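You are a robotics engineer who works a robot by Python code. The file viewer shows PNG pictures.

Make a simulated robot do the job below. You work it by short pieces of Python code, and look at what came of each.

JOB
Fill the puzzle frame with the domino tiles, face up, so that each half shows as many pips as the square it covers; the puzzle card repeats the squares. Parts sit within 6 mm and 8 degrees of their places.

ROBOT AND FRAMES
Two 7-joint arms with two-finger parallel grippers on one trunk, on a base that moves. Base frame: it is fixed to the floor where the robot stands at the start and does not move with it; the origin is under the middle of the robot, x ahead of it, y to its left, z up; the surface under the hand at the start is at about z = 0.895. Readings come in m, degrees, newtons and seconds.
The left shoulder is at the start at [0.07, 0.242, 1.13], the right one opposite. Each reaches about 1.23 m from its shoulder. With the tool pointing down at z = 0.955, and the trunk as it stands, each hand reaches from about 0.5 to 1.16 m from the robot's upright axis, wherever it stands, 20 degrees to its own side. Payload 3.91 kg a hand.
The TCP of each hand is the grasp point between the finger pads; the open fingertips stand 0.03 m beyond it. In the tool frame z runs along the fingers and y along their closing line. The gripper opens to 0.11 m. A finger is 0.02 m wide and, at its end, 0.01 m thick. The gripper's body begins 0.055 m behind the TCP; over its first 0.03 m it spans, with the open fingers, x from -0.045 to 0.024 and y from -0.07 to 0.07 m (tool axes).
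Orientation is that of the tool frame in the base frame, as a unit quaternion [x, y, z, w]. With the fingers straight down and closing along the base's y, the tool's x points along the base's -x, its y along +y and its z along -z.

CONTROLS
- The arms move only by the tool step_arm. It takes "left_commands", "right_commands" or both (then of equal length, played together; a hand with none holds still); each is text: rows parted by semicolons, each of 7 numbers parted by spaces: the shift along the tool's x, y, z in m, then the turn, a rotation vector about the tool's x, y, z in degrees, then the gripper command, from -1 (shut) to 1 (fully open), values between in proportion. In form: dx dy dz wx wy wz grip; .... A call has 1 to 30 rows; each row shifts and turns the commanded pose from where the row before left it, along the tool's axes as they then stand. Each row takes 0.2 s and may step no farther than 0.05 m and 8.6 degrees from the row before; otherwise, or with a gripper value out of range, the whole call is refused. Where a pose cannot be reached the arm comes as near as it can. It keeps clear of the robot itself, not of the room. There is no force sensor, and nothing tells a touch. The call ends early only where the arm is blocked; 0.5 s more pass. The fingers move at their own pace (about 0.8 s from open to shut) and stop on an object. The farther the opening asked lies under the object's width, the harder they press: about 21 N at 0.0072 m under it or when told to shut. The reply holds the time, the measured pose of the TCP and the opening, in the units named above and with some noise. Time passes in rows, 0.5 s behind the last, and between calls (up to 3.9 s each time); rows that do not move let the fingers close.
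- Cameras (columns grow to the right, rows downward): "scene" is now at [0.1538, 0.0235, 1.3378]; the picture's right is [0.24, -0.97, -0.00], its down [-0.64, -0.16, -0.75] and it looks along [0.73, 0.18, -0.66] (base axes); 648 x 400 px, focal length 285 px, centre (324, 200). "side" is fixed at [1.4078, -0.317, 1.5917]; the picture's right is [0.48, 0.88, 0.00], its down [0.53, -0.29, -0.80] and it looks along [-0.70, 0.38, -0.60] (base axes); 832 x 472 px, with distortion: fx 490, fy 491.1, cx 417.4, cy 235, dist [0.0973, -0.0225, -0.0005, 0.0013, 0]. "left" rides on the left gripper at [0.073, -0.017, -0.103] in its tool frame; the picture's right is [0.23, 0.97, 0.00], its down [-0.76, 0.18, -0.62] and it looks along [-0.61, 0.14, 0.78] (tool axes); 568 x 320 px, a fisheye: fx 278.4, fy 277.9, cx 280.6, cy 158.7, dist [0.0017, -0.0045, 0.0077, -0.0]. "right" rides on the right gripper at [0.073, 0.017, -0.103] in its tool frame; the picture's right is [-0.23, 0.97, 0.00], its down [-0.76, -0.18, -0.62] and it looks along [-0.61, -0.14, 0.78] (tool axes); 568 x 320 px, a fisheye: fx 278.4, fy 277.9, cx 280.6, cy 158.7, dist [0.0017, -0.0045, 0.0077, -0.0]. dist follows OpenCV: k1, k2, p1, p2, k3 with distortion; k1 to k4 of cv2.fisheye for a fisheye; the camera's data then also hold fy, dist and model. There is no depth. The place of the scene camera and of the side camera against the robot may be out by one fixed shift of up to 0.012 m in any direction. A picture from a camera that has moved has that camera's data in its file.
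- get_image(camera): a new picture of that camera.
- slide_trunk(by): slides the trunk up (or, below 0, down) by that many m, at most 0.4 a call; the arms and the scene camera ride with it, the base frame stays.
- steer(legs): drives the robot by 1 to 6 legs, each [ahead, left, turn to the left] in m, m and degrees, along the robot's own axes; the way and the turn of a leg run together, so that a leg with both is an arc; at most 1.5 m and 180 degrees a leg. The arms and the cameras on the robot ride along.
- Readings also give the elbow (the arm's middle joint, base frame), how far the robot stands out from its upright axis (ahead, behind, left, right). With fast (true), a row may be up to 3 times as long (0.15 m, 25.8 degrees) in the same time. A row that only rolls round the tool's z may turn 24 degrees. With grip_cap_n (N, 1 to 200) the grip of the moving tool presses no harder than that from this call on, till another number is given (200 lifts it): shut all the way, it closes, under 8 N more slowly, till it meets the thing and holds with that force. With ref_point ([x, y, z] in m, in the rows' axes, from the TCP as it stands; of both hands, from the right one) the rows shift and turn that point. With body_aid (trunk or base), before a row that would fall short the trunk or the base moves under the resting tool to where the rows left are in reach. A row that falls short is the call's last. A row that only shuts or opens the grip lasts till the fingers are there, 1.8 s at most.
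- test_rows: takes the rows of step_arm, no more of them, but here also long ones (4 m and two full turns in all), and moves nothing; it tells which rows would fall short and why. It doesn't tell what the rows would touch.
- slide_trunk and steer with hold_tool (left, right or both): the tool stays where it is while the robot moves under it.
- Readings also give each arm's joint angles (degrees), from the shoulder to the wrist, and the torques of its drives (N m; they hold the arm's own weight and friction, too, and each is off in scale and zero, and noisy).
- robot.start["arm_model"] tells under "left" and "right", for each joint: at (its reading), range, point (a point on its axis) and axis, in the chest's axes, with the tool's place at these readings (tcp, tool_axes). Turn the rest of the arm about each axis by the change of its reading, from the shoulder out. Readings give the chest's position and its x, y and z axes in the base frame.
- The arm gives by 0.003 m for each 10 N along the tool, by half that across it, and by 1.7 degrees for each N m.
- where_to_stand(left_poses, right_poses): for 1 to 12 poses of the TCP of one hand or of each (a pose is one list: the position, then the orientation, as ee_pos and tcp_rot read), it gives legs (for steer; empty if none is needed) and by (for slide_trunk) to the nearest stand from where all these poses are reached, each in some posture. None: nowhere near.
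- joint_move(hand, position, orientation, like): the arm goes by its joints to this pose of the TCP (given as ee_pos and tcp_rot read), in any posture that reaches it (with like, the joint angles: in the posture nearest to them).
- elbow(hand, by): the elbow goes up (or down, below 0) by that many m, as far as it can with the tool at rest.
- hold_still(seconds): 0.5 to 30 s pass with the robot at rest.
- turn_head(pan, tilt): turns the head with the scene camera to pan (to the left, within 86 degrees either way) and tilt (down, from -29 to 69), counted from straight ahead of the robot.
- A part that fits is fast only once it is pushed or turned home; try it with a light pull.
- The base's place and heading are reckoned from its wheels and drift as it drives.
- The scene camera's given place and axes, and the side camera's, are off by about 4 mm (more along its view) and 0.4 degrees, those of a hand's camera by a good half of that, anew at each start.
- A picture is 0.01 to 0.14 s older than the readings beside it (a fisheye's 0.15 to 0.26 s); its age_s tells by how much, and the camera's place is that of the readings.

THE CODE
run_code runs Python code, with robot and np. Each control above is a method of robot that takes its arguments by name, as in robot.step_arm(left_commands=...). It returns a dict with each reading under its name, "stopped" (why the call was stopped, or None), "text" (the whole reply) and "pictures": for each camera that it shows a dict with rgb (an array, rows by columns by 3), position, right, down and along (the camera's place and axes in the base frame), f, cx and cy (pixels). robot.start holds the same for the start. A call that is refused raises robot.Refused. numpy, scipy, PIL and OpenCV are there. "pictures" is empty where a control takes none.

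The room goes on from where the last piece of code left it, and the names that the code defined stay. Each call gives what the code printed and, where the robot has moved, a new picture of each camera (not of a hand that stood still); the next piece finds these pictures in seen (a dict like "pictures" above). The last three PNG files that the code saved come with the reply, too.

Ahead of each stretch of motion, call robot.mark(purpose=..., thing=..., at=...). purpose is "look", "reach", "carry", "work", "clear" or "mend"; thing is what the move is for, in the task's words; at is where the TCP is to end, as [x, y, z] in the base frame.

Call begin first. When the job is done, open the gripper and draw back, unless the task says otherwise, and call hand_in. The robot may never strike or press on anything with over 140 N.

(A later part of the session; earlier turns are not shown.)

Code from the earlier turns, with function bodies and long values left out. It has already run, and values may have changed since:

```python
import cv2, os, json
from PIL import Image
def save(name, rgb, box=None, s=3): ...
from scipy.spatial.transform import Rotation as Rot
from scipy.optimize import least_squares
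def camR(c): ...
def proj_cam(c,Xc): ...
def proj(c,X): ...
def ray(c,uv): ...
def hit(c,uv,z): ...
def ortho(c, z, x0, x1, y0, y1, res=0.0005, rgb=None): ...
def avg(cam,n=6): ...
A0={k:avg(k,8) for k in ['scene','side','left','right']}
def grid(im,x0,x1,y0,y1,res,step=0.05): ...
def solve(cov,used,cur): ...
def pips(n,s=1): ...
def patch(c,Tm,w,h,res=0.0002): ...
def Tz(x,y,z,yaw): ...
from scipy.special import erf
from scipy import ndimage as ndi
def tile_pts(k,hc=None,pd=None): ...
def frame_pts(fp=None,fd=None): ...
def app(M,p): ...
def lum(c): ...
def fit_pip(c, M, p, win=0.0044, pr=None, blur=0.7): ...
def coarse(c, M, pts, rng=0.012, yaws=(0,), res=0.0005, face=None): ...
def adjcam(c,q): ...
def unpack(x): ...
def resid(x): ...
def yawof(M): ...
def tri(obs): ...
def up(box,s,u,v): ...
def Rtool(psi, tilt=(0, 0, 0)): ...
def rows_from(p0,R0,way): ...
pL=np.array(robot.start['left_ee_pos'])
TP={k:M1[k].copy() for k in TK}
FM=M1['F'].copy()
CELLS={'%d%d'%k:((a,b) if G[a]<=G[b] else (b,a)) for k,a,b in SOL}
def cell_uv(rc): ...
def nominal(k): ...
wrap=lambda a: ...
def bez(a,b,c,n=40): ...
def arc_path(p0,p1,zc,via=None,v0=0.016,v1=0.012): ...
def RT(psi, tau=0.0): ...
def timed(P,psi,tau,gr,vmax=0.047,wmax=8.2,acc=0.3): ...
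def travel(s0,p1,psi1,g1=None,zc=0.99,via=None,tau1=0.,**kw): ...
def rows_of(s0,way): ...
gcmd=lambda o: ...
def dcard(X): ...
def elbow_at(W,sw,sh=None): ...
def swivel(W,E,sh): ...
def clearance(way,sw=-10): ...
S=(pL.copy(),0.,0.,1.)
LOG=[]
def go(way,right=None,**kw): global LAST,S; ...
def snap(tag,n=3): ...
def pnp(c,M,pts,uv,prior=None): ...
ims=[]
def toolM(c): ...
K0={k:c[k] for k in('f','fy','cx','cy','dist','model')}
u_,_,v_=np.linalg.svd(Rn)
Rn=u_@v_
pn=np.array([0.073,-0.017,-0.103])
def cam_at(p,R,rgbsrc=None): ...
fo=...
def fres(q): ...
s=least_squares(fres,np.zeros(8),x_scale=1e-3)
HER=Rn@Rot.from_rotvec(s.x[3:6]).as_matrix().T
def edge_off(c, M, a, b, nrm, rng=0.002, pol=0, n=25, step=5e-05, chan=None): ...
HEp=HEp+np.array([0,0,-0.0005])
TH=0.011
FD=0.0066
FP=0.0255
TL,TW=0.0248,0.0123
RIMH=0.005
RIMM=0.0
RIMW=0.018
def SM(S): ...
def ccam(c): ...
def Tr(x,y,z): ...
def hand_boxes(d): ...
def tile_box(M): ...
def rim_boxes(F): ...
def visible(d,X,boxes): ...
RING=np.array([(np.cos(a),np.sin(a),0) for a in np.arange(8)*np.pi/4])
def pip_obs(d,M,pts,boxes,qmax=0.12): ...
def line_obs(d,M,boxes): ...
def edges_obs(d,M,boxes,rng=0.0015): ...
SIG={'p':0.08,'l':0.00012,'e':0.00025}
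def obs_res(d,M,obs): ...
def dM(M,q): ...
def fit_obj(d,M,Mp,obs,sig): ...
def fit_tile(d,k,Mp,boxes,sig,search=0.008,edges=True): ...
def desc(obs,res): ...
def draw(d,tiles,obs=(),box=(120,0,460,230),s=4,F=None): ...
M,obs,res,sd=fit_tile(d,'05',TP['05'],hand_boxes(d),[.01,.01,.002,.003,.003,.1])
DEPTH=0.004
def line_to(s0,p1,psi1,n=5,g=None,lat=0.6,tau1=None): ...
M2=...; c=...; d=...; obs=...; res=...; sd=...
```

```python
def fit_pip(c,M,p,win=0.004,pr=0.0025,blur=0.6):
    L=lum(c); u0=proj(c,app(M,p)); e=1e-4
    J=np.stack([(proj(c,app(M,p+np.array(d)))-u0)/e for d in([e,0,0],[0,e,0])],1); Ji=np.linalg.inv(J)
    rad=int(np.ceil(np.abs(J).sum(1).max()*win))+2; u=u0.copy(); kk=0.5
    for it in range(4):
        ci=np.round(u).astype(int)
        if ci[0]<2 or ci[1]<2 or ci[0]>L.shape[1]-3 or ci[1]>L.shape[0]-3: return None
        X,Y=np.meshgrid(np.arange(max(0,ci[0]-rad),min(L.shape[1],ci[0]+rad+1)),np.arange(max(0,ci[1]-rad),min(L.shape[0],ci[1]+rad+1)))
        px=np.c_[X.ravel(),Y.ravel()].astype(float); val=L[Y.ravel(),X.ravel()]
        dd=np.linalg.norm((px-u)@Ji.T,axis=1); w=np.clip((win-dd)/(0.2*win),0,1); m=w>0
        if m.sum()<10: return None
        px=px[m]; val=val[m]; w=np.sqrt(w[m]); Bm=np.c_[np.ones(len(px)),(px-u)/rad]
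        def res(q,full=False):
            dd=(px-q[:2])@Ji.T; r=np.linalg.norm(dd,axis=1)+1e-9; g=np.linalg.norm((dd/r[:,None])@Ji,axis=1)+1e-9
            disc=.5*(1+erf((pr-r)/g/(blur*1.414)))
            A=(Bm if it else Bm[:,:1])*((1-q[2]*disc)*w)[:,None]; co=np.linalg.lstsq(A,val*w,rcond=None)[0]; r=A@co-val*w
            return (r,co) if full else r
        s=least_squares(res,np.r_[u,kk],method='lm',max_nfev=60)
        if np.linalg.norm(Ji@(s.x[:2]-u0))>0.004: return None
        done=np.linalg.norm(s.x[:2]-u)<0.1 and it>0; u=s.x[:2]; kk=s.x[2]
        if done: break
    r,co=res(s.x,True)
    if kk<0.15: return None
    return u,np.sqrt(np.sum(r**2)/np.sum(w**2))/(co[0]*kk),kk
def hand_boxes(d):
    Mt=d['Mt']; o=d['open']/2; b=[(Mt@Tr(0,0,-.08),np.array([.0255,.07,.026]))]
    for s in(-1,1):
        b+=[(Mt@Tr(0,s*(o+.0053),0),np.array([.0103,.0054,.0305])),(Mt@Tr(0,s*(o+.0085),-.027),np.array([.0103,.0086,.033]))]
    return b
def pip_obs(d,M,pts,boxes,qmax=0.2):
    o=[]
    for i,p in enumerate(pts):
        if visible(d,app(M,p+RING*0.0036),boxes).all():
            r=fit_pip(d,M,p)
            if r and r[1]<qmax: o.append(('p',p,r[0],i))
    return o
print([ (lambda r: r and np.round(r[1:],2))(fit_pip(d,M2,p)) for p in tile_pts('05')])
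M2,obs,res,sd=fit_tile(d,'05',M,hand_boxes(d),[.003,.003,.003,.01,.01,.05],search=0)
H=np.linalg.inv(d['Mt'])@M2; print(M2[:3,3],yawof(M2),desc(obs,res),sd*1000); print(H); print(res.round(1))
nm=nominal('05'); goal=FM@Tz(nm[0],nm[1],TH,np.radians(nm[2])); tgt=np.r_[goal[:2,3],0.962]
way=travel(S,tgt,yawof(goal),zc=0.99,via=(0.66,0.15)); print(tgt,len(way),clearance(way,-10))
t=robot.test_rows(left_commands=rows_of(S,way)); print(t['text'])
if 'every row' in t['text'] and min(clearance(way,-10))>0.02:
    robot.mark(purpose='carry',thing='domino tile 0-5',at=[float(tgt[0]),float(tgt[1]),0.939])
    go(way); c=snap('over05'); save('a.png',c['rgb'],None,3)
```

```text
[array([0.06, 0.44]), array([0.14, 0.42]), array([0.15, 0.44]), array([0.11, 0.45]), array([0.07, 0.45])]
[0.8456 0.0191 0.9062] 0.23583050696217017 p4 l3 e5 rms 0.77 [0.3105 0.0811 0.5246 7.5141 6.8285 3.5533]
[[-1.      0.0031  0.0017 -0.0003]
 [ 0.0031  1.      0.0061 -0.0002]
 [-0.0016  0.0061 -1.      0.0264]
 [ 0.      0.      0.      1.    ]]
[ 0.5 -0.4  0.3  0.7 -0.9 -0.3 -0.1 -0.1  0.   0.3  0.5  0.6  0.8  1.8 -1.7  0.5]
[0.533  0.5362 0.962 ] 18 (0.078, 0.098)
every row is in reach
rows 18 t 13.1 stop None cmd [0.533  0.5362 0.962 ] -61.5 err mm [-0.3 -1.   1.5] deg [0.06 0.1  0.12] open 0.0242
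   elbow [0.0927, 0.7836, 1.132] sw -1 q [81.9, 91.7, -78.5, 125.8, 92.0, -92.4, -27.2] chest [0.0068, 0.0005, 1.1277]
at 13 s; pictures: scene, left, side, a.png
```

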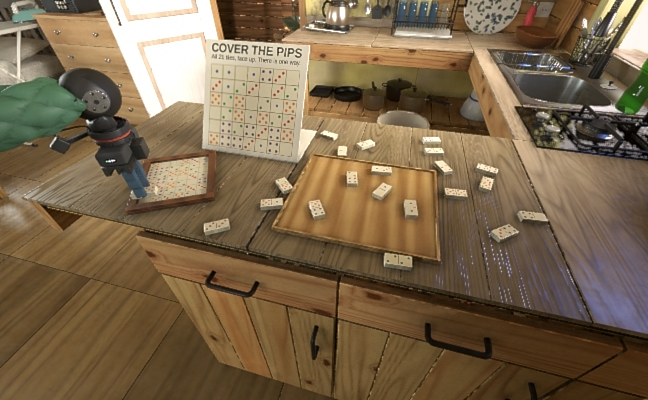

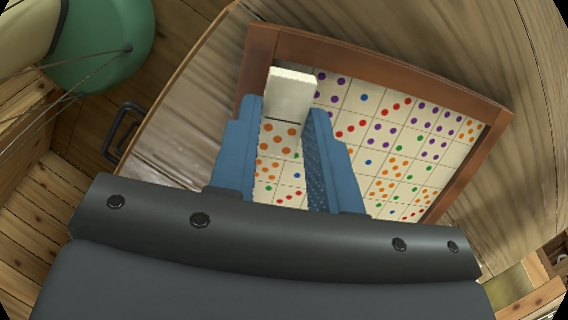

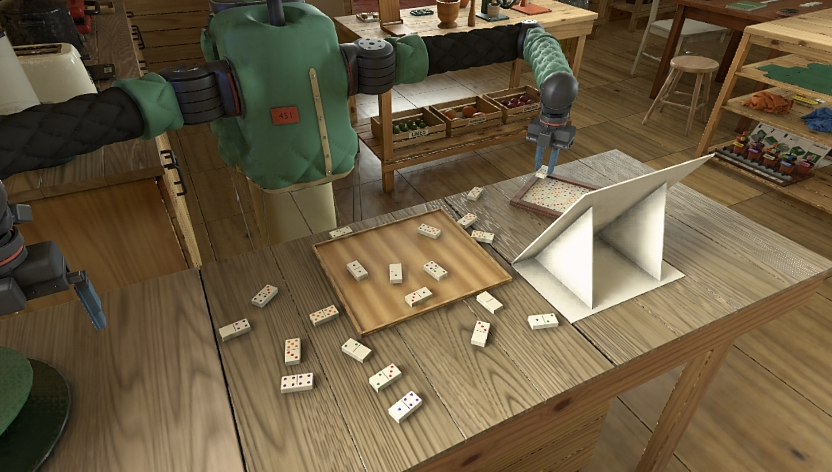

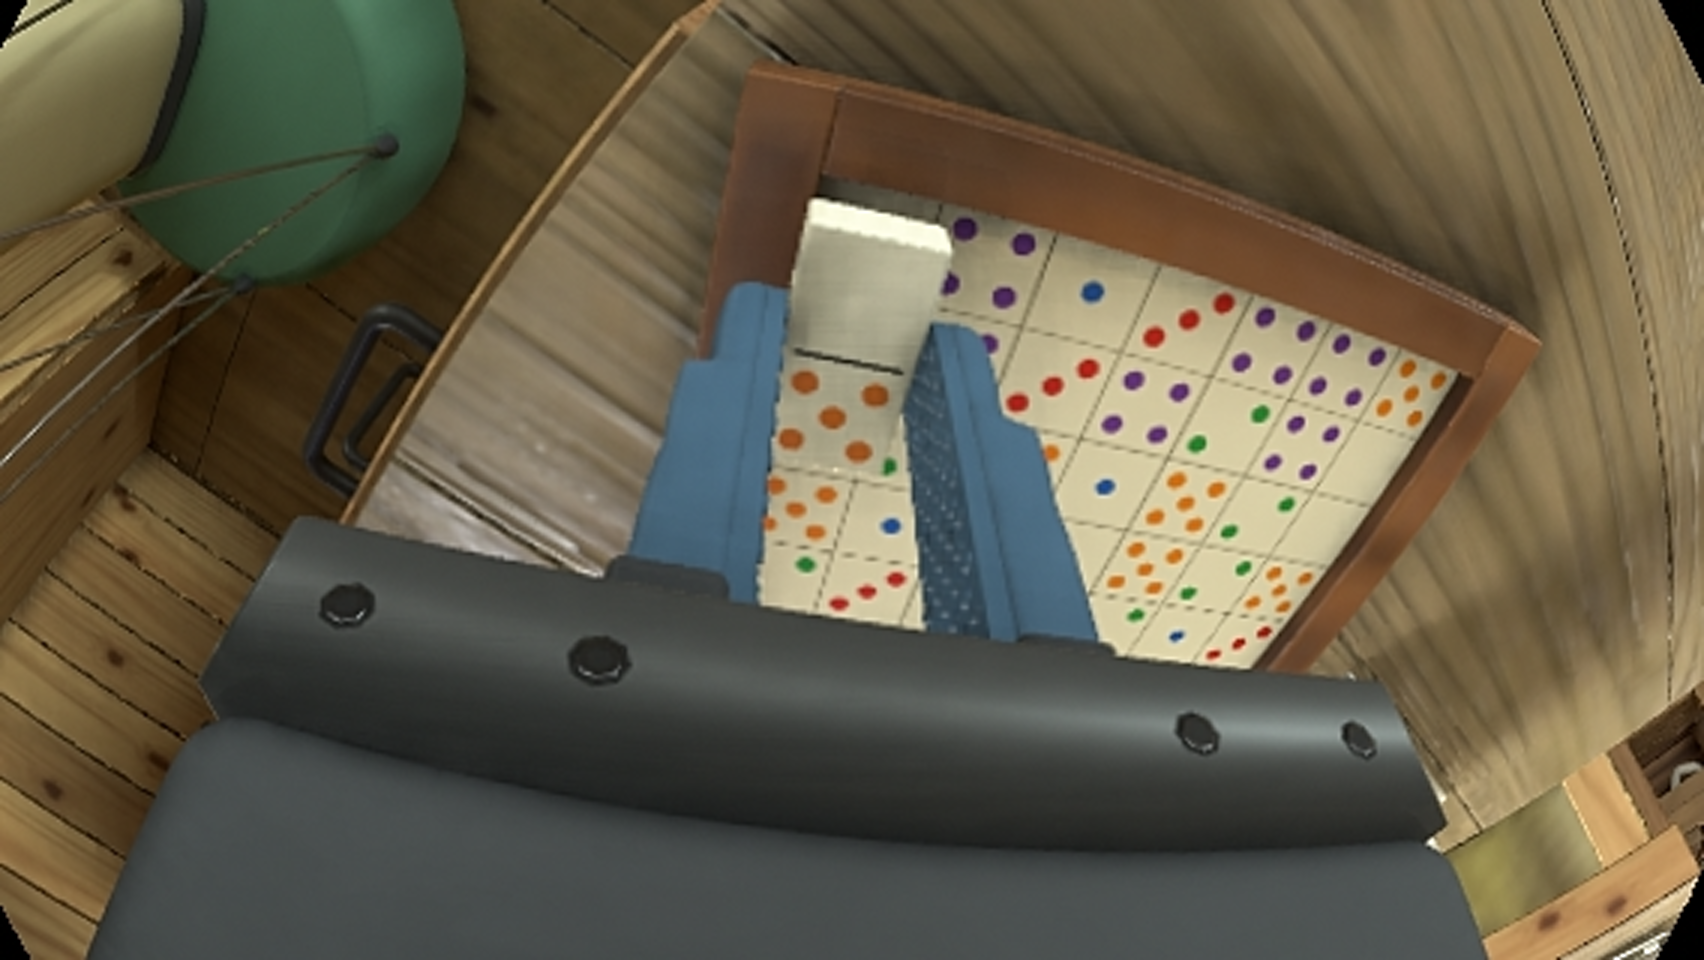

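```python
d=ccam(c); Hm=d['Mt']@H
def fit_frame(d,Fp,boxes,search=0.006,sig=(.01,.01,.01,.02,.02,.05)):
    pts=frame_pts(); F=Fp
    if search:
        v=visible(d,app(F,pts),boxes+rim_boxes(F)); sc,F=coarse(d,F,pts[v],search,(-1,0,1))
    for it in range(2):
        obs=pip_obs(d,F,pts,boxes+rim_boxes(F),0.12); F,s=fit_obj(d,F,Fp,obs,sig)
    return F,obs,s.fun[:-6],np.sqrt(np.diag(np.linalg.inv(s.jac.T@s.jac)))
bx=hand_boxes(d)+[tile_box(Hm)]
F,obs,res,sd=fit_frame(d,FM,bx,search=0)
print(F[:3,3],yawof(F),F[2,:2]*1000,desc(obs,res),sd*1000)
idx=[o[3] for o in obs]; uv=np.array([o[2] for o in obs])
s=least_squares(lambda q:(proj(d,app(dM(F,q[:6]),frame_pts(FP,q[6])[idx]))-uv).ravel()/0.08,np.r_[np.zeros(6),FD],x_scale=1e-3)
print('FD',s.x[6],np.sqrt(np.diag(np.linalg.inv(s.jac.T@s.jac)))[6],np.sqrt(np.mean(s.fun**2)))
Image.fromarray(draw(d,[Hm],obs,(200,0,530,240),5,F)).save('a.png')
p=patch(d,F,0.24,0.21,0.00015); Image.fromarray(p).save('b.png')
a,b=3.5*FP,3*FP
d0=dict(A0['left']); F0_,o0,r0,sd0=fit_frame(d0,FM,[],search=0); print(desc(o0,r0),sd0*1000)
def prof(d,F,A,B_,n,rng=0.008):
    o=np.arange(-rng,rng,0.0001); X=np.linspace(A,B_,60)[None]+o[:,None,None]*np.array(n); uv=proj(d,app(F,X))
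    pr=ndi.map_coordinates(lum(d),[uv[...,1],uv[...,0]],order=1).mean(1); g=ndi.gaussian_filter1d(pr,2,order=1)*10
    from scipy.signal import find_peaks
    pk,_=find_peaks(np.abs(g),height=3); cp=(d['position']-F[:3,3])@F[:3,:3]
    print('cam',cp.round(4),[(round(o[i]*1000,2),round(float(g[i]),1)) for i in pk])
print('col0 side, now');prof(d,F,(-a,-.048,0),(-a,-.003,0),(-1,0,0),0.035)
print('col0 side, start');prof(d0,F0_,(-a,-.048,0),(-a,-.003,0),(-1,0,0),0.035)
print('row5 side, now');prof(d,F,(.015,-b,0),(.036,-b,0),(0,-1,0),0.03)
print('row5 side, start');prof(d0,F0_,(-.06,-b,0),(.01,-b,0),(0,-1,0),0.03)
print('row0 side, start');prof(d0,F0_,(-.08,b,0),(.0,b,0),(0,1,0),0.03)
print('col6 side, now');prof(d,F,(a,-.075,0),(a,-.0725,0),(1,0,0),0.03)
```

```text
[0.6246 0.528  0.902 ] -151.45704746955022 [1.4482 0.8774] p59 l0 e0 rms 20.10 [0.4849 0.6563 0.8624 9.7695 9.7946 3.8238]
FD 0.006588142094858696 7.367763431413238e-06 0.8268914898068618
p70 l0 e0 rms 7.23 [0.3673 0.5362 1.2018 6.2392 7.9241 2.4086]
col0 side, now
cam [ 0.094  -0.1244  0.1621] [(np.float64(-33.4), -19.3), (np.float64(-29.0), 20.2), (np.float64(-26.0), -21.8), (np.float64(-24.3), 21.6), (np.float64(-5.3), -4.4), (np.float64(-4.3), -4.5), (np.float64(-0.1), -56.6), (np.float64(2.5), 5.2), (np.float64(7.4), 14.9), (np.float64(25.7), 7.1)]
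col0 side, start
cam [0.1005 0.174  0.3366] [(np.float64(-33.9), -12.0), (np.float64(-29.9), 14.3), (np.float64(-27.0), -10.7), (np.float64(-24.7), 10.3), (np.float64(-0.1), -40.5), (np.float64(3.8), 14.7), (np.float64(21.9), -5.9)]
row5 side, now
cam [ 0.094  -0.1244  0.1621] [(np.float64(-27.9), -25.4), (np.float64(-26.7), 24.3), (np.float64(-16.9), -15.9), (np.float64(-12.7), 11.7), (np.float64(-10.8), -3.4), (np.float64(-8.6), -8.7), (np.float64(-6.8), -5.3), (np.float64(-3.6), -36.2), (np.float64(13.6), 18.1), (np.float64(14.6), -18.8), (np.float64(15.8), 13.5), (np.float64(17.2), -26.1), (np.float64(20.9), 4.2), (np.float64(29.3), 3.9)]
row5 side, start
cam [0.1005 0.174  0.3366] [(np.float64(-28.2), 14.5), (np.float64(-24.9), -9.7), (np.float64(-23.1), 9.0), (np.float64(-19.7), -15.3), (np.float64(-15.8), 13.8), (np.float64(-12.2), -4.5), (np.float64(-6.8), -17.1), (np.float64(-2.2), 8.6), (np.float64(1.4), -26.4), (np.float64(7.2), 9.3), (np.float64(25.7), -3.5)]
row0 side, start
cam [0.1005 0.174  0.3366] [(np.float64(-29.7), 3.7), (np.float64(-27.7), -14.6), (np.float64(-25.7), 12.9), (np.float64(-16.5), -12.2), (np.float64(-11.7), 3.8), (np.float64(-6.1), -6.3), (np.float64(-2.0), -15.7), (np.float64(19.0), -4.6)]
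col6 side, now
cam [ 0.094  -0.1244  0.1621] [(np.float64(-27.8), -3.8), (np.float64(-20.7), -6.1), (np.float64(-20.0), 6.6), (np.float64(-16.9), 3.7), (np.float64(-9.9), 3.9), (np.float64(-9.5), 3.7), (np.float64(-7.5), -4.3), (np.float64(-3.2), 4.0), (np.float64(-2.1), -16.0), (np.float64(-1.3), 21.5), (np.float64(0.4), -3.1), (np.float64(1.7), -3.3), (np.float64(13.0), 4.2), (np.float64(15.1), 4.4), (np.float64(15.3), 4.4), (np.float64(16.4), -12.1), (np.float64(17.7), 4.2), (np.float64(19.4), 3.4), (np.float64(29.6), 3.1)]
at 13 s; pictures: a.png, b.png
```

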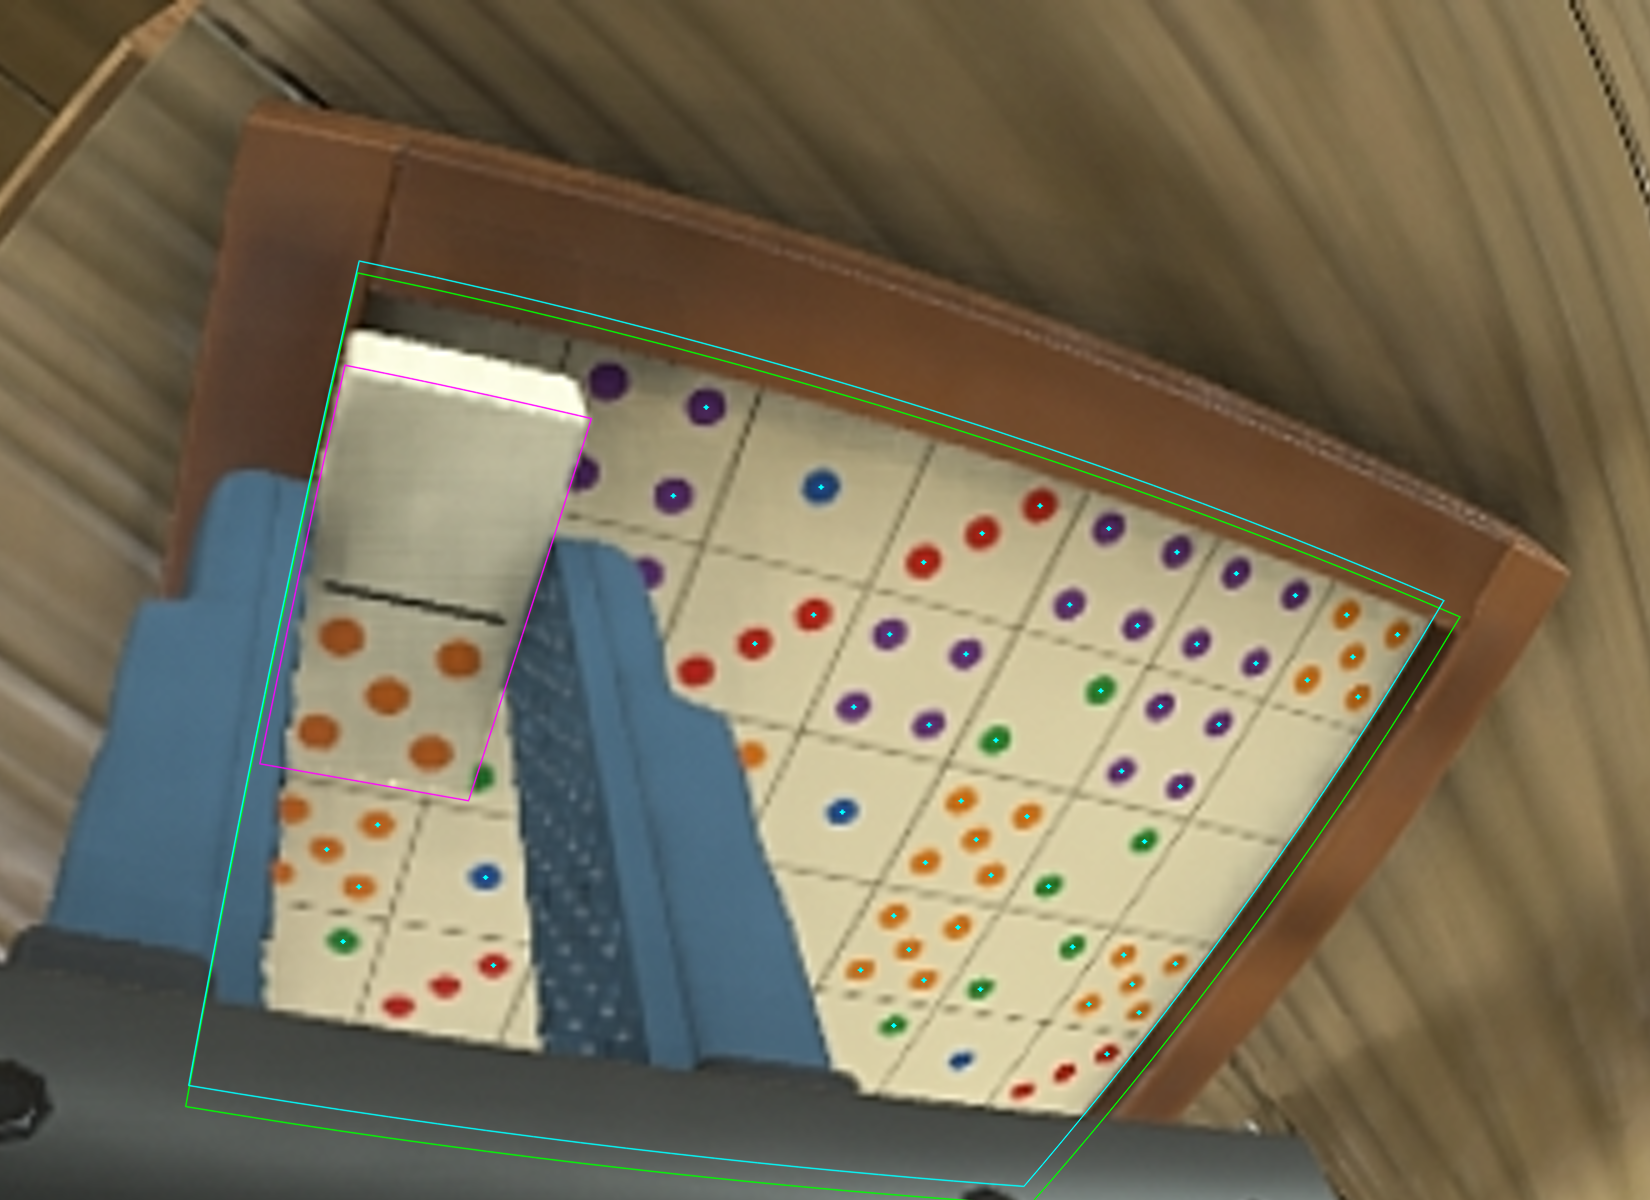

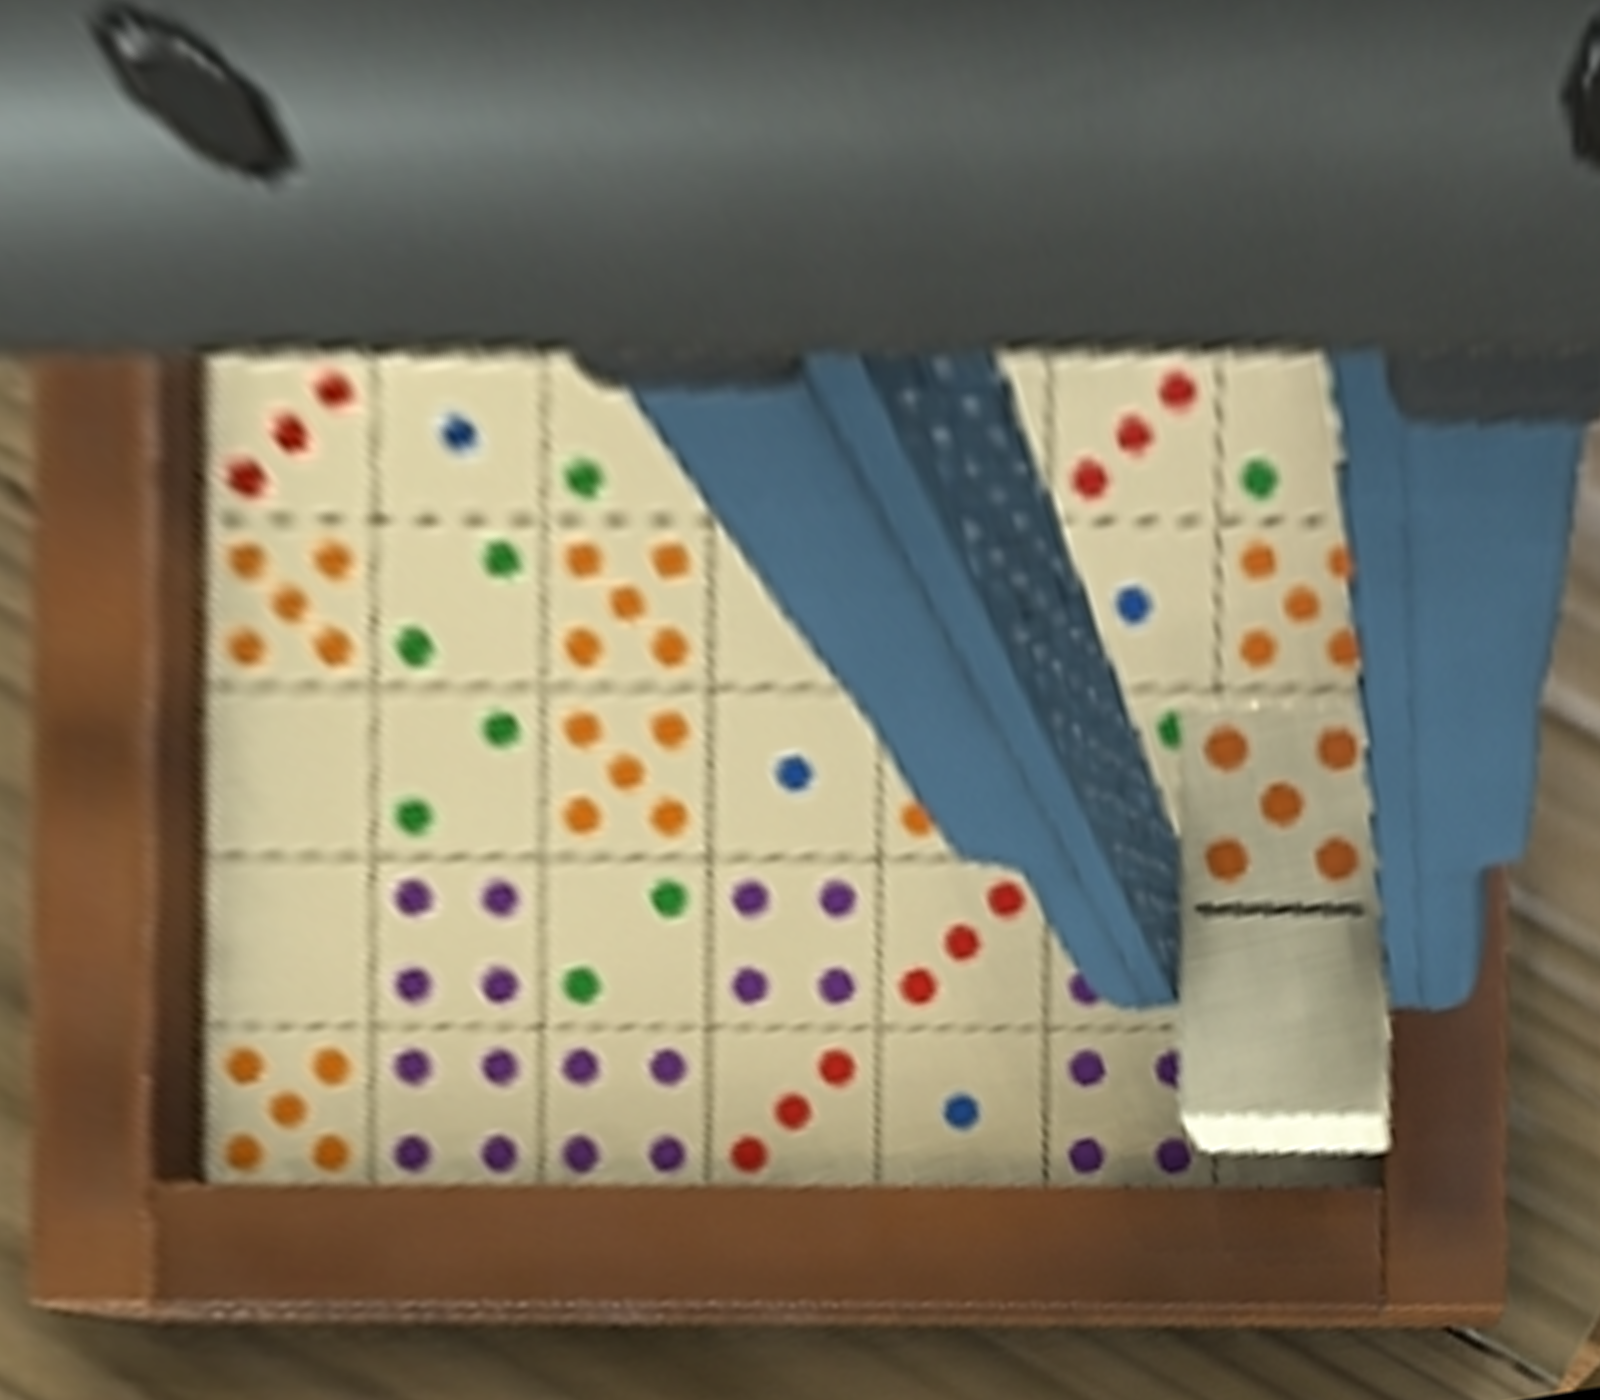

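```python
def gn(fun,x0,nrob=None,it=12,c=2.0,eps=1e-6):
    x=np.array(x0,float)
    for i in range(it):
        r=fun(x); J=np.stack([(fun(x+eps*e)-r)/eps for e in np.eye(len(x))],1); w=np.ones(len(r))
        if i>=2:
            n=len(r) if nrob is None else nrob; w[:n]=1/(1+(r[:n]/c)**2)
        A=J.T@(J*w[:,None]); dx=-np.linalg.solve(A,J.T@(w*r)); x+=dx
        if i>3 and np.abs(dx).max()<2e-6: break
    return x,fun(x),np.linalg.inv(A)
def fit_obj(d,M,Mp,obs,sig):
    q0=np.r_[(np.linalg.inv(Mp)@M)[:3,3],Rot.from_matrix(Mp[:3,:3].T@M[:3,:3]).as_rotvec()]
    x,r,C=gn(lambda q:np.r_[obs_res(d,dM(Mp,q),obs),q/np.array(sig)],q0,-6); return dM(Mp,x),r[:-6],C
def fit_tile(d,k,Mp,boxes,sig,search=0.008,edges=True,M=None):
    M=Mp if M is None else M
    if search: sc,M=coarse(d,Mp,tile_pts(k) if k!='00' else np.array([[9.,9,0]]),search,(-4,-2,0,2,4),face=(0.054,0.029))
    for it in range(3):
        obs=pip_obs(d,M,tile_pts(k),boxes)+line_obs(d,M,boxes)+(edges_obs(d,M,boxes) if edges else [])
        M,r,C=fit_obj(d,M,Mp,obs,sig)
    return M,obs,r,np.sqrt(np.diag(C))
def fit_frame(d,Fp,boxes,sig=(.01,.01,.01,.02,.02,.05)):
    pts=frame_pts(); F=Fp
    for it in range(2):
        obs=pip_obs(d,F,pts,boxes+rim_boxes(F),0.12); F,r,C=fit_obj(d,F,Fp,obs,sig)
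    return F,obs,r,np.sqrt(np.diag(C))
FD=0.00659
F,obs,res,sd=fit_frame(d,FM,bx)
print(F[:3,3],yawof(F),F[2,:2]*1000,desc(obs,res),sd*1000)
F0_,o0,r0,sd0=fit_frame(d0,FM,[]); print(F0_[:3,3],desc(o0,r0),sd0*1000)
from scipy.signal import find_peaks
def prof(d,F,A,B_,n,lo=-0.005,hi=0.03):
    o=np.arange(lo,hi,0.00005); X=np.linspace(A,B_,80)[None]+o[:,None,None]*np.array(n); uv=proj(d,app(F,X))
    pr=ndi.map_coordinates(lum(d),[uv[...,1],uv[...,0]],order=1).mean(1); g=ndi.gaussian_filter1d(pr,4,order=1)*20
    pk,_=find_peaks(np.abs(g),height=3); cp=(d['position']-F[:3,3])@F[:3,:3]
    print('  cam',cp.round(4),' '.join('%.2f(%.0f)'%(o[i]*1000,g[i]) for i in pk))
print('col0 side, now');prof(d,F,(-a,-.048,0),(-a,-.003,0),(-1,0,0))
print('col0 side, start');prof(d0,F0_,(-a,-.048,0),(-a,-.003,0),(-1,0,0))
print('row5 side, now');prof(d,F,(.015,-b,0),(.036,-b,0),(0,-1,0))
print('row5 side, start');prof(d0,F0_,(-.06,-b,0),(.01,-b,0),(0,-1,0))
print('row0 side, start');prof(d0,F0_,(-.08,b,0),(.0,b,0),(0,1,0))
print('col6 side, now');prof(d,F,(a,-.073,0),(a,-.071,0),(1,0,0))
dg=ccam(LOG[2]); M2,ob2,r2,sd=fit_tile(dg,'05',dg['Mt']@H,hand_boxes(dg),[.003,.003,.003,.01,.01,.05],search=0); print(np.linalg.inv(dg['Mt'])@M2,desc(ob2,r2),r2.round(1))
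M2,ob2,r2,sd=fit_tile(d,'05',Hm,hand_boxes(d),[.003,.003,.003,.01,.01,.05],search=0,edges=False); print(np.linalg.inv(d['Mt'])@M2,desc(ob2,r2),r2.round(1),sd*1000)
```

```text
[0.627  0.5265 0.901 ] -151.7112344021591 [ 4.9493 -0.1087] p59 l0 e0 rms 0.88 [0.0262 0.0233 0.0378 0.4617 0.3834 0.2371]
[0.6238 0.5283 0.903 ] p70 l0 e0 rms 0.87 [0.0508 0.0707 0.1487 0.8482 0.9148 0.3444]
col0 side, now
  cam [ 0.0965 -0.1266  0.1626] -4.30(-5) -0.10(-56) 2.45(5) 7.40(15) 25.95(7)
col0 side, start
  cam [0.0998 0.1736 0.3362] -0.10(-41) 3.65(15) 21.70(-6)
row5 side, now
  cam [ 0.0965 -0.1266  0.1626] -4.55(-5) -1.55(-37) 15.80(18) 16.80(-19) 17.95(13) 19.35(-26) 23.00(4) 26.25(3)
row5 side, start
  cam [0.0998 0.1736 0.3362] -3.80(9) -0.15(-26) 5.55(9) 23.90(-4)
row0 side, start
  cam [0.0998 0.1736 0.3362] -4.60(-5) -1.10(-16) 19.85(-5)
col6 side, now
  cam [ 0.0965 -0.1266  0.1626] -4.20(-8) -3.05(-6) -1.10(-5) 0.20(23) 2.65(-3) 15.50(4) 16.80(6) 17.90(-10) 22.00(3) 24.40(6)
[[-1.      0.0023  0.0037 -0.0003]
 [ 0.0023  1.      0.0088 -0.0002]
 [-0.0037  0.0089 -1.      0.0264]
 [ 0.      0.      0.      1.    ]] p4 l3 e5 rms 0.76 [ 0.3 -0.3  0.3  0.6 -0.7 -0.2 -0.1 -0.   0.1  0.3  0.6  0.6  0.7  1.9 -1.7  0.5]
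[[-1.     -0.0005  0.005  -0.0007]
 [-0.0005  1.      0.0071 -0.0001]
 [-0.005   0.0071 -1.      0.0269]
 [ 0.      0.      0.      1.    ]] p4 l3 e0 rms 0.17 [ 0.  -0.2  0.2  0.  -0.2 -0.3  0.1  0.1 -0.3 -0.1 -0.2] [0.3269 0.0766 0.5472 7.2825 6.7684 3.6258]
at 13 s; pictures: none, as the robot has not moved
```

```python
RIMH=0.0063; RIMM=-0.00005
def camM(d):
    M=np.eye(4); M[:3,:3]=camR(d).T; M[:3,3]=d['position']; return M
inv=np.linalg.inv
A0['left']['S']=(pL+[0,0,0],0.,0.,1.)
FV=[(SM(A0['left']['S']),inv(camM(d0))@F0_,0.0015),(d['Mt'],inv(camM(d))@F,0.0007)]   # tool pose, frame in camera
HV=[inv(camM(d))@M2]
def handeye():
    global HEp,HER
    def f(q):
        R=Rn@Rot.from_rotvec(q[3:6]).as_matrix().T; E=np.eye(4); E[:3,:3]=R.T; E[:3,3]=pn+q[:3]
        X=np.array([a for a,b in fo]); X[:,0]*=1+q[6]; X[:,1]+=np.sign(X[:,1])*q[7]; X[:,2]-=0.0005
        r=[((proj(cam_at(E[:3,3],R),X)-np.array([b for a,b in fo]))/0.4).ravel(),q[:3]/0.003,q[3:6]/0.005,[q[6]/0.05,q[7]/0.0005]]
        for Mt,Fc,s_ in FV:
            W=Mt@E@Fc; r+=[W[2,:2]/0.002,(W[:3,3]-q[8:11])/s_,[(np.radians(wrap(yawof(W)-q[11]*100)))/0.003]]
        for Hc in HV:
            W=E@Hc; r+=[[W[1,3]/0.0001,W[0,0]*W[1,0]/0.003,W[1,2]/0.008]]
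        return np.concatenate(r)
    x,r,C=gn(f,np.r_[np.zeros(8),FM[:3,3],yawof(FM)/100],0)
    HEp=pn+x[:3]; HER=Rn@Rot.from_rotvec(x[3:6]).as_matrix().T
    print('HE',(x[:3]*1000).round(2),np.degrees(x[3:6]).round(2),'frame',x[8:11],round(x[11]*100,2),'rms %.2f'%np.sqrt(np.mean(r**2)),'sd',(np.sqrt(np.diag(C))[:3]*1000).round(2))
    return Tz(*x[8:11],np.radians(x[11]*100))
FM=handeye()
def edges_obs(d,M,boxes,rng=0.0012):
    o=[]; segs=[]; cp=(d['position']-M[:3,3])@M[:3,:3]
    for s in(-1,1):
        segs+=[((s*TL,a,0),(s*TL,a+.01,0),(s,0,0)) for a in(-.0105,.0005)]+[((a,s*TW,0),(a+.01,s*TW,0),(0,s,0)) for a in(-.023,-.012,.002,.013)]
    for a,b,n in segs:
        a,b,n=map(lambda v:np.array(v,float),(a,b,n)); side=((cp-a)@n)/cp[2]*TH
        if 0<side<0.0025: continue
        if not visible(d,app(M,[q+t*n for q in(a,b) for t in(-rng,rng)]),boxes).all(): continue
        r=edge_off(d,M,a,b,n,rng,-1 if side<=0 else 0)
        if r and abs(r[1])>25: o.append(('e',(a+b)/2,proj(d,app(M,(a+b)/2+r[0]*n)),n,side))
    return o
def rim_obs(d,F,boxes):
    o=[]; cp=(d['position']-F[:3,3])@F[:3,:3]; A_,B_=3.5*FP-0.0001,3*FP-0.0001; segs=[]
    for s in(-1,1):
        segs+=[((s*A_,(j-3)*FP+.003,0),(s*A_,(j-2)*FP-.003,0),(s,0,0)) for j in range(6)]+[(((j-3.5)*FP+.003,s*B_,0),((j-2.5)*FP-.003,s*B_,0),(0,s,0)) for j in range(7)]
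    for a,b,n in segs:
        a,b,n=map(lambda v:np.array(v,float),(a,b,n))
        if (cp-a)@n>-0.01: continue
        if not visible(d,app(F,[q-t*n for q in(a,b,(a+b)/2) for t in(-.0015,.002)]),boxes).all(): continue
        r=edge_off(d,F,a,b,n,0.0015,-1)
        if r and r[1]<-15: o.append(('e',(a+b)/2,proj(d,app(F,(a+b)/2+r[0]*n)),n))
    return o
PL={}; PS={}   # laid tiles: (u, v, yaw in rad) in the frame, and their uncertainty
def laid(F,q,th=None): return F@Tz(q[0],q[1],TH if th is None else th,q[2])
def fit_board(d,Fp,held=None,update=True,verbose=True):
    ks=list(PL); Q={k:np.array(PL[k],float) for k in ks}; F=Fp; th=TH
    hb=hand_boxes(d)+([tile_box(held)] if held is not None else [])
    for it in range(3):
        tb={k:tile_box(laid(F,Q[k])) for k in ks}; allb=hb+list(tb.values())
        fob=pip_obs(d,F,frame_pts(),allb+rim_boxes(F),0.12)+(rim_obs(d,F,allb) if it else [])
        tob={}
        for k in ks:
            M=laid(F,Q[k]); bb=hb+[tb[j] for j in ks if j!=k]
            tob[k]=pip_obs(d,M,tile_pts(k),hb)+(line_obs(d,M,hb) if it else [])
            if it and int(k[0])+int(k[1])<3: tob[k]+=[o for o in edges_obs(d,M,hb) if o[4]>0 and visible(d,app(M,o[1]+o[3]*0.0003-[0,0,.005]),bb).all()]
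        act=[k for k in ks if tob[k]]
        def f(x):
            Ff=dM(Fp,x[:6]); r=[obs_res(d,Ff,fob)]+[obs_res(d,laid(Ff,x[7+3*i:10+3*i],x[6]),tob[k]) for i,k in enumerate(act)]
            r+=[(x[7+3*i:10+3*i]-PL[k])/(PS[k]*np.array([1,1,40])) for i,k in enumerate(act)]
            return np.concatenate(r+[x[:6]/np.array([.005,.005,.003,.005,.005,.02]),[(x[6]-TH)/THS]])
        q0=np.r_[(inv(Fp)@F)[:3,3],Rot.from_matrix(Fp[:3,:3].T@F[:3,:3]).as_rotvec(),th]
        x,r,C=gn(f,np.concatenate([q0]+[Q[k] for k in act]),-7,it=8)
        F=dM(Fp,x[:6]); th=x[6]
        for i,k in enumerate(act): Q[k]=x[7+3*i:10+3*i]
    sd=np.sqrt(np.diag(C))
    if verbose:
        rf=obs_res(d,F,fob)
        print(' frame',F[:3,3].round(4),'%.2f'%yawof(F),'tilt',(F[2,:2]*1000).round(1),desc(fob,rf) if len(fob) else '','sd',(sd[:3]*1000).round(2),'th %.2f'%(th*1000))
    msg=[]
    for i,k in enumerate(act):
        ch=(Q[k]-PL[k]); rr=obs_res(d,laid(F,Q[k],th),tob[k]); nm=nominal(k)
        if PS[k]>0.0003 or np.abs(ch[:2]).max()>0.00025 or np.sqrt(np.mean(rr**2))>2.5:
            msg.append('  %s off nominal (%.2f,%.2f,%.1f deg) change (%.2f,%.2f) %s'%(k,*((Q[k][:2]-nm[:2])*1000),(np.degrees(Q[k][2])-nm[2]+90)%180-90,*(ch[:2]*1000),desc(tob[k],rr)))
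        if update:
            PL[k]=Q[k]; PS[k]=max(0.00012,min(PS[k],2*max(sd[7+3*i],sd[8+3*i],sd[9+3*i]/40)))
    if verbose and msg: print('\n'.join(msg))
    return F,Q,fob+[o for k in ks for o in tob[k]]
THS=0.0005
HSIG=[.001,.001,.0005,.006,.006,.006]
def held_prior(Hm):
    # the pads centre and square the tile
    Hp=Hm.copy(); Hp[1,3]=0; a=np.arctan2(Hm[1,0],Hm[0,0]); a=np.round(a/(np.pi/2))*np.pi/2
    Hp[:3,:3]=Rot.from_euler('z',a).as_matrix()@np.diag([1.,-1,-1]); return Hp
def fit_held(k,views,Hp,sig=None):
    ds=[ccam(c) for c in views]; Hh=Hp; wide=abs(Hp[1,0])<0.5
    sig=sig or ([.002,.00015,.0005,.005,.01,.004] if wide else [.00015,.002,.0005,.01,.005,.004])
    for it in range(3):
        ob=[]
        for c,dd in zip(views,ds):
            M=dd['Mt']@Hh; hb=hand_boxes(dd)
            ob.append(pip_obs(dd,M,tile_pts(k),hb)+line_obs(dd,M,hb)+(edges_obs(dd,M,hb) if c['tag'].startswith('grip') else []))
        q0=np.r_[(inv(Hp)@Hh)[:3,3],Rot.from_matrix(Hp[:3,:3].T@Hh[:3,:3]).as_rotvec()]
        x,r,C=gn(lambda q:np.concatenate([obs_res(dd,dd['Mt']@dM(Hp,q),o) for dd,o in zip(ds,ob)]+[q/np.array(sig)]),q0,-6,it=8); Hh=dM(Hp,x)
    print(' held',(Hh[:3,3]*1000).round(2),'rot',np.degrees(x[3:]).round(2),'sd',(np.sqrt(np.diag(C))[:3]*1000).round(2),[desc(o,obs_res(dd,dd['Mt']@Hh,o)) for dd,o in zip(ds,ob)])
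    return Hh,ob
H,ob=fit_held('05',[LOG[2],LOG[3]],held_prior(H))
print([(o[3].round(0)[:2].tolist(),round(o[4]*1000,1),round(float(obs_res(ccam(LOG[2]),ccam(LOG[2])['Mt']@H,[o])[0])*0.25,2)) for o in ob[0] if o[0]=='e'])
d=ccam(c); F,Q,obs=fit_board(d,FM,d['Mt']@H)
print(inv(F)@d['Mt']@H); print(obs_res(d,F,[o for o in obs if o[0]=='e'])*0.25)
```

```text
HE [ 0.24 -0.93  1.45] [ 0.05 -0.11  0.06] frame [0.6272 0.5264 0.901 ] -151.56 rms 0.70 sd [0.36 0.24 0.55]
 held [-0.64 -0.12 26.92] rot [-0.16 -0.08  0.05] sd [0.18 0.04 0.3 ] ['p4 l3 e4 rms 0.73', 'p4 l3 e0 rms 0.47']
[([-1.0, 0.0], np.float64(4.2), 0.19), ([-1.0, 0.0], np.float64(4.2), 0.26), ([1.0, 0.0], np.float64(-8.4), -0.43), ([0.0, 1.0], np.float64(-2.6), 0.03)]
 frame [0.6273 0.5265 0.9009] -151.63 tilt [ 0.4 -0.1] p59 l0 e4 rms 0.86 sd [0.03 0.02 0.04] th 11.00
[[-0.0039 -1.     -0.0023  0.0784]
 [ 1.     -0.0039 -0.0016 -0.0527]
 [ 0.0016 -0.0023  1.      0.0342]
 [ 0.      0.      0.      1.    ]]
[-0.1401 -0.0717  0.0126 -0.027 ]
at 13 s; pictures: none, as the robot has not moved
```

```python
TL,TW=0.025,0.0125
def edges_obs(d,M,boxes,rng=0.0013):
    o=[]; segs=[]; cp=(d['position']-M[:3,3])@M[:3,:3]
    for s in(-1,1):
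        segs+=[((s*TL,a,0),(s*TL,a+.01,0),(s,0,0)) for a in(-.0105,.0005)]+[((a,s*TW,0),(a+.01,s*TW,0),(0,s,0)) for a in(-.023,-.012,.002,.013)]
    for a,b,n in segs:
        a,b,n=map(lambda v:np.array(v,float),(a,b,n)); side=((cp-a)@n)/cp[2]*TH
        if 0<side<0.0025: continue
        if not visible(d,app(M,[q+t*n for q in(a,b) for t in(-rng,rng)]),boxes).all(): continue
        if side<=0: a=a-[0,0,.0007]; b=b-[0,0,.0007]
        r=edge_off(d,M,a,b,n,rng,-1 if side<=0 else 0)
        if r and abs(r[1])>25: o.append(('e' if side<=0 else 'n',(a+b)/2,proj(d,app(M,(a+b)/2+r[0]*n)),n,side))
    return o
SIG.update(e=0.0002,n=0.0005)
def desc(obs,res): return ' '.join('%s%d'%(t,sum(o[0]==t for o in obs)) for t in'plen')+(' rms %.2f'%np.sqrt(np.mean(res**2)) if len(res) else '')
OWN={rc:k for k in CELLS for rc in CELLS[k]}
def corners(q): return app(Tz(q[0],q[1],0,q[2]),[(.025,.0125,0),(-.025,.0125,0),(-.025,-.0125,0),(.025,-.0125,0)])[:,:2]
def room(k,Q):
    # free span of the tile's centre along u and v
    nm=nominal(k); hu,hv=(.025,.0125) if abs(wrap(nm[2]))in(0,180) else (.0125,.025); A_,B_=3.5*FP+RIMM,3*FP+RIMM
    lo=[-A_,-B_]; hi=[A_,B_]; closed=[False,False]
    for r,c in CELLS[k]:
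        cu=cell_uv((r,c))
        for dr,dc,ax,sg in((0,1,0,1),(0,-1,0,-1),(1,0,1,-1),(-1,0,1,1)):
            j=OWN.get((r+dr,c+dc))
            if j==k or j not in Q: continue
            cs=corners(Q[j]); X=np.vstack([np.linspace(cs[i],cs[(i+1)%4],51) for i in range(4)]); X=X[np.abs(X[:,1-ax]-cu[1-ax])<0.0135]
            if sg>0: hi[ax]=min(hi[ax],X[:,ax].min())
            else: lo[ax]=max(lo[ax],X[:,ax].max())
    return np.array(lo)+[hu,hv],np.array(hi)-[hu,hv]
GAP=0.00015
def goal_of(k,Q):
    lo,hi=room(k,Q); g=np.array([hi[0]-GAP,lo[1]+GAP]); off=np.array([-.0012,.0012])
    if any(c==0 for r,c in CELLS[k]): g[0]=(lo[0]+hi[0])/2; off[0]=0
    if any(r==0 for r,c in CELLS[k]): g[1]=(lo[1]+hi[1])/2; off[1]=0
    return g,off,lo,hi
def tile_in(F,S_,H): 
    W=inv(F)@SM(S_)@H; return W
def aim(k,F,H,uv,bottom):
    W=tile_in(F,S,H); dy=(nominal(k)[2]-yawof(W)+90)%180-90
    psi=S[1]+dy; Mt=SM((np.zeros(3),psi,S[2])); return app(F,[uv[0],uv[1],bottom+TH])-app(Mt,H[:3,3]),psi
def tip_floor(k,F,H,uv,Q,extra=0.003):
    # lowest bottom height at which the fingertips still clear rims and laid tiles
    p,psi=aim(k,F,H,uv,0.); W=inv(F)@SM((p,psi,S[2])); o=(.0125 if abs(H[1,0])<.5 else .025); need=0
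    X=app(W,[(x,s*y,.03) for s in(-1,1) for x in np.linspace(-.0105,.0105,8) for y in np.linspace(o+.001,o+.011+extra,5)])
    for x in X:
        top=0.
        if abs(x[0])>3.5*FP-.001 or abs(x[1])>3*FP-.001: top=RIMH
        for j in Q:
            l=app(inv(Tz(Q[j][0],Q[j][1],0,Q[j][2])),x)
            if abs(l[0])<.026 and abs(l[1])<.0135: top=TH
        need=max(need,top-X[:,2].min())
    return need
def show_state(k,F,H,Q):
    W=tile_in(F,S,H); g,off,lo,hi=goal_of(k,Q)
    print(' tile at',(W[:2,3]*1000).round(2),'bottom %.2f'%((W[2,3]-TH)*1000),'yaw err %.2f'%((yawof(W)-nominal(k)[2]+90)%180-90),'goal',(g*1000).round(2),'nominal',(nominal(k)[:2]*1000).round(1),'gaps lo',((W[:2,3]-lo)*1000).round(2),'hi',((hi-W[:2,3])*1000).round(2))
    return W
k='05'; HP=held_prior(H); H,ob=fit_held(k,[LOG[2],LOG[3]],HP); W=show_state(k,F,H,Q)
g,off,lo,hi=goal_of(k,Q); need=tip_floor(k,F,H,g,Q); print(need)
tgt,psi=aim(k,F,H,g+off,max(need+0.001,0.0012)); go(line_to(S,tgt,psi,5,lat=0.5))
c=snap('in05'); d=ccam(c); H2,ob=fit_held(k,[c],HP); F,Q,obs=fit_board(d,F,d['Mt']@H); W=show_state(k,F,H,Q)
Image.fromarray(draw(d,[d['Mt']@H],obs,(200,0,530,240),5,F)).save('a.png')
```

```text
held [-0.81 -0.09 27.19] rot [-0.11 -0.17  0.07] sd [0.18 0.04 0.3 ] ['p4 l3 e2 n2 rms 0.49', 'p4 l3 e0 n0 rms 0.37']
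 tile at [ 78.41 -52.57] bottom 22.90 yaw err 0.24 goal [ 76.55 -51.3 ] nominal [ 76.5 -51. ] gaps lo [155.11  -1.12] hi [ -1.71 104.02]
0
rows 5 t 14.4 stop None cmd [0.5369 0.5355 0.9403] -61.7 err mm [-1.6  0.1  2.2] deg [ 0.02  0.26 -0.05] open 0.0242
   elbow [0.0951, 0.7833, 1.1282] sw -0 q [80.2, 91.3, -79.4, 125.4, 90.5, -90.4, -27.7] chest [0.0069, 0.0004, 1.1277]
 held [-0.81 -0.09 27.17] rot [-0.04 -0.14  0.  ] sd [0.21 0.05 0.35] ['p4 l3 e0 n0 rms 0.22']
 frame [0.6264 0.5278 0.899 ] -151.38 tilt [-1.3  1.5] p48 l0 e3 n0 rms 0.68 sd [0.03 0.02 0.04] th 11.00
 tile at [ 74.95 -48.81] bottom 3.26 yaw err -0.25 goal [ 76.55 -51.3 ] nominal [ 76.5 -51. ] gaps lo [151.65   2.64] hi [  1.75 100.26]
at 14 s; pictures: scene, left, side, a.png
```

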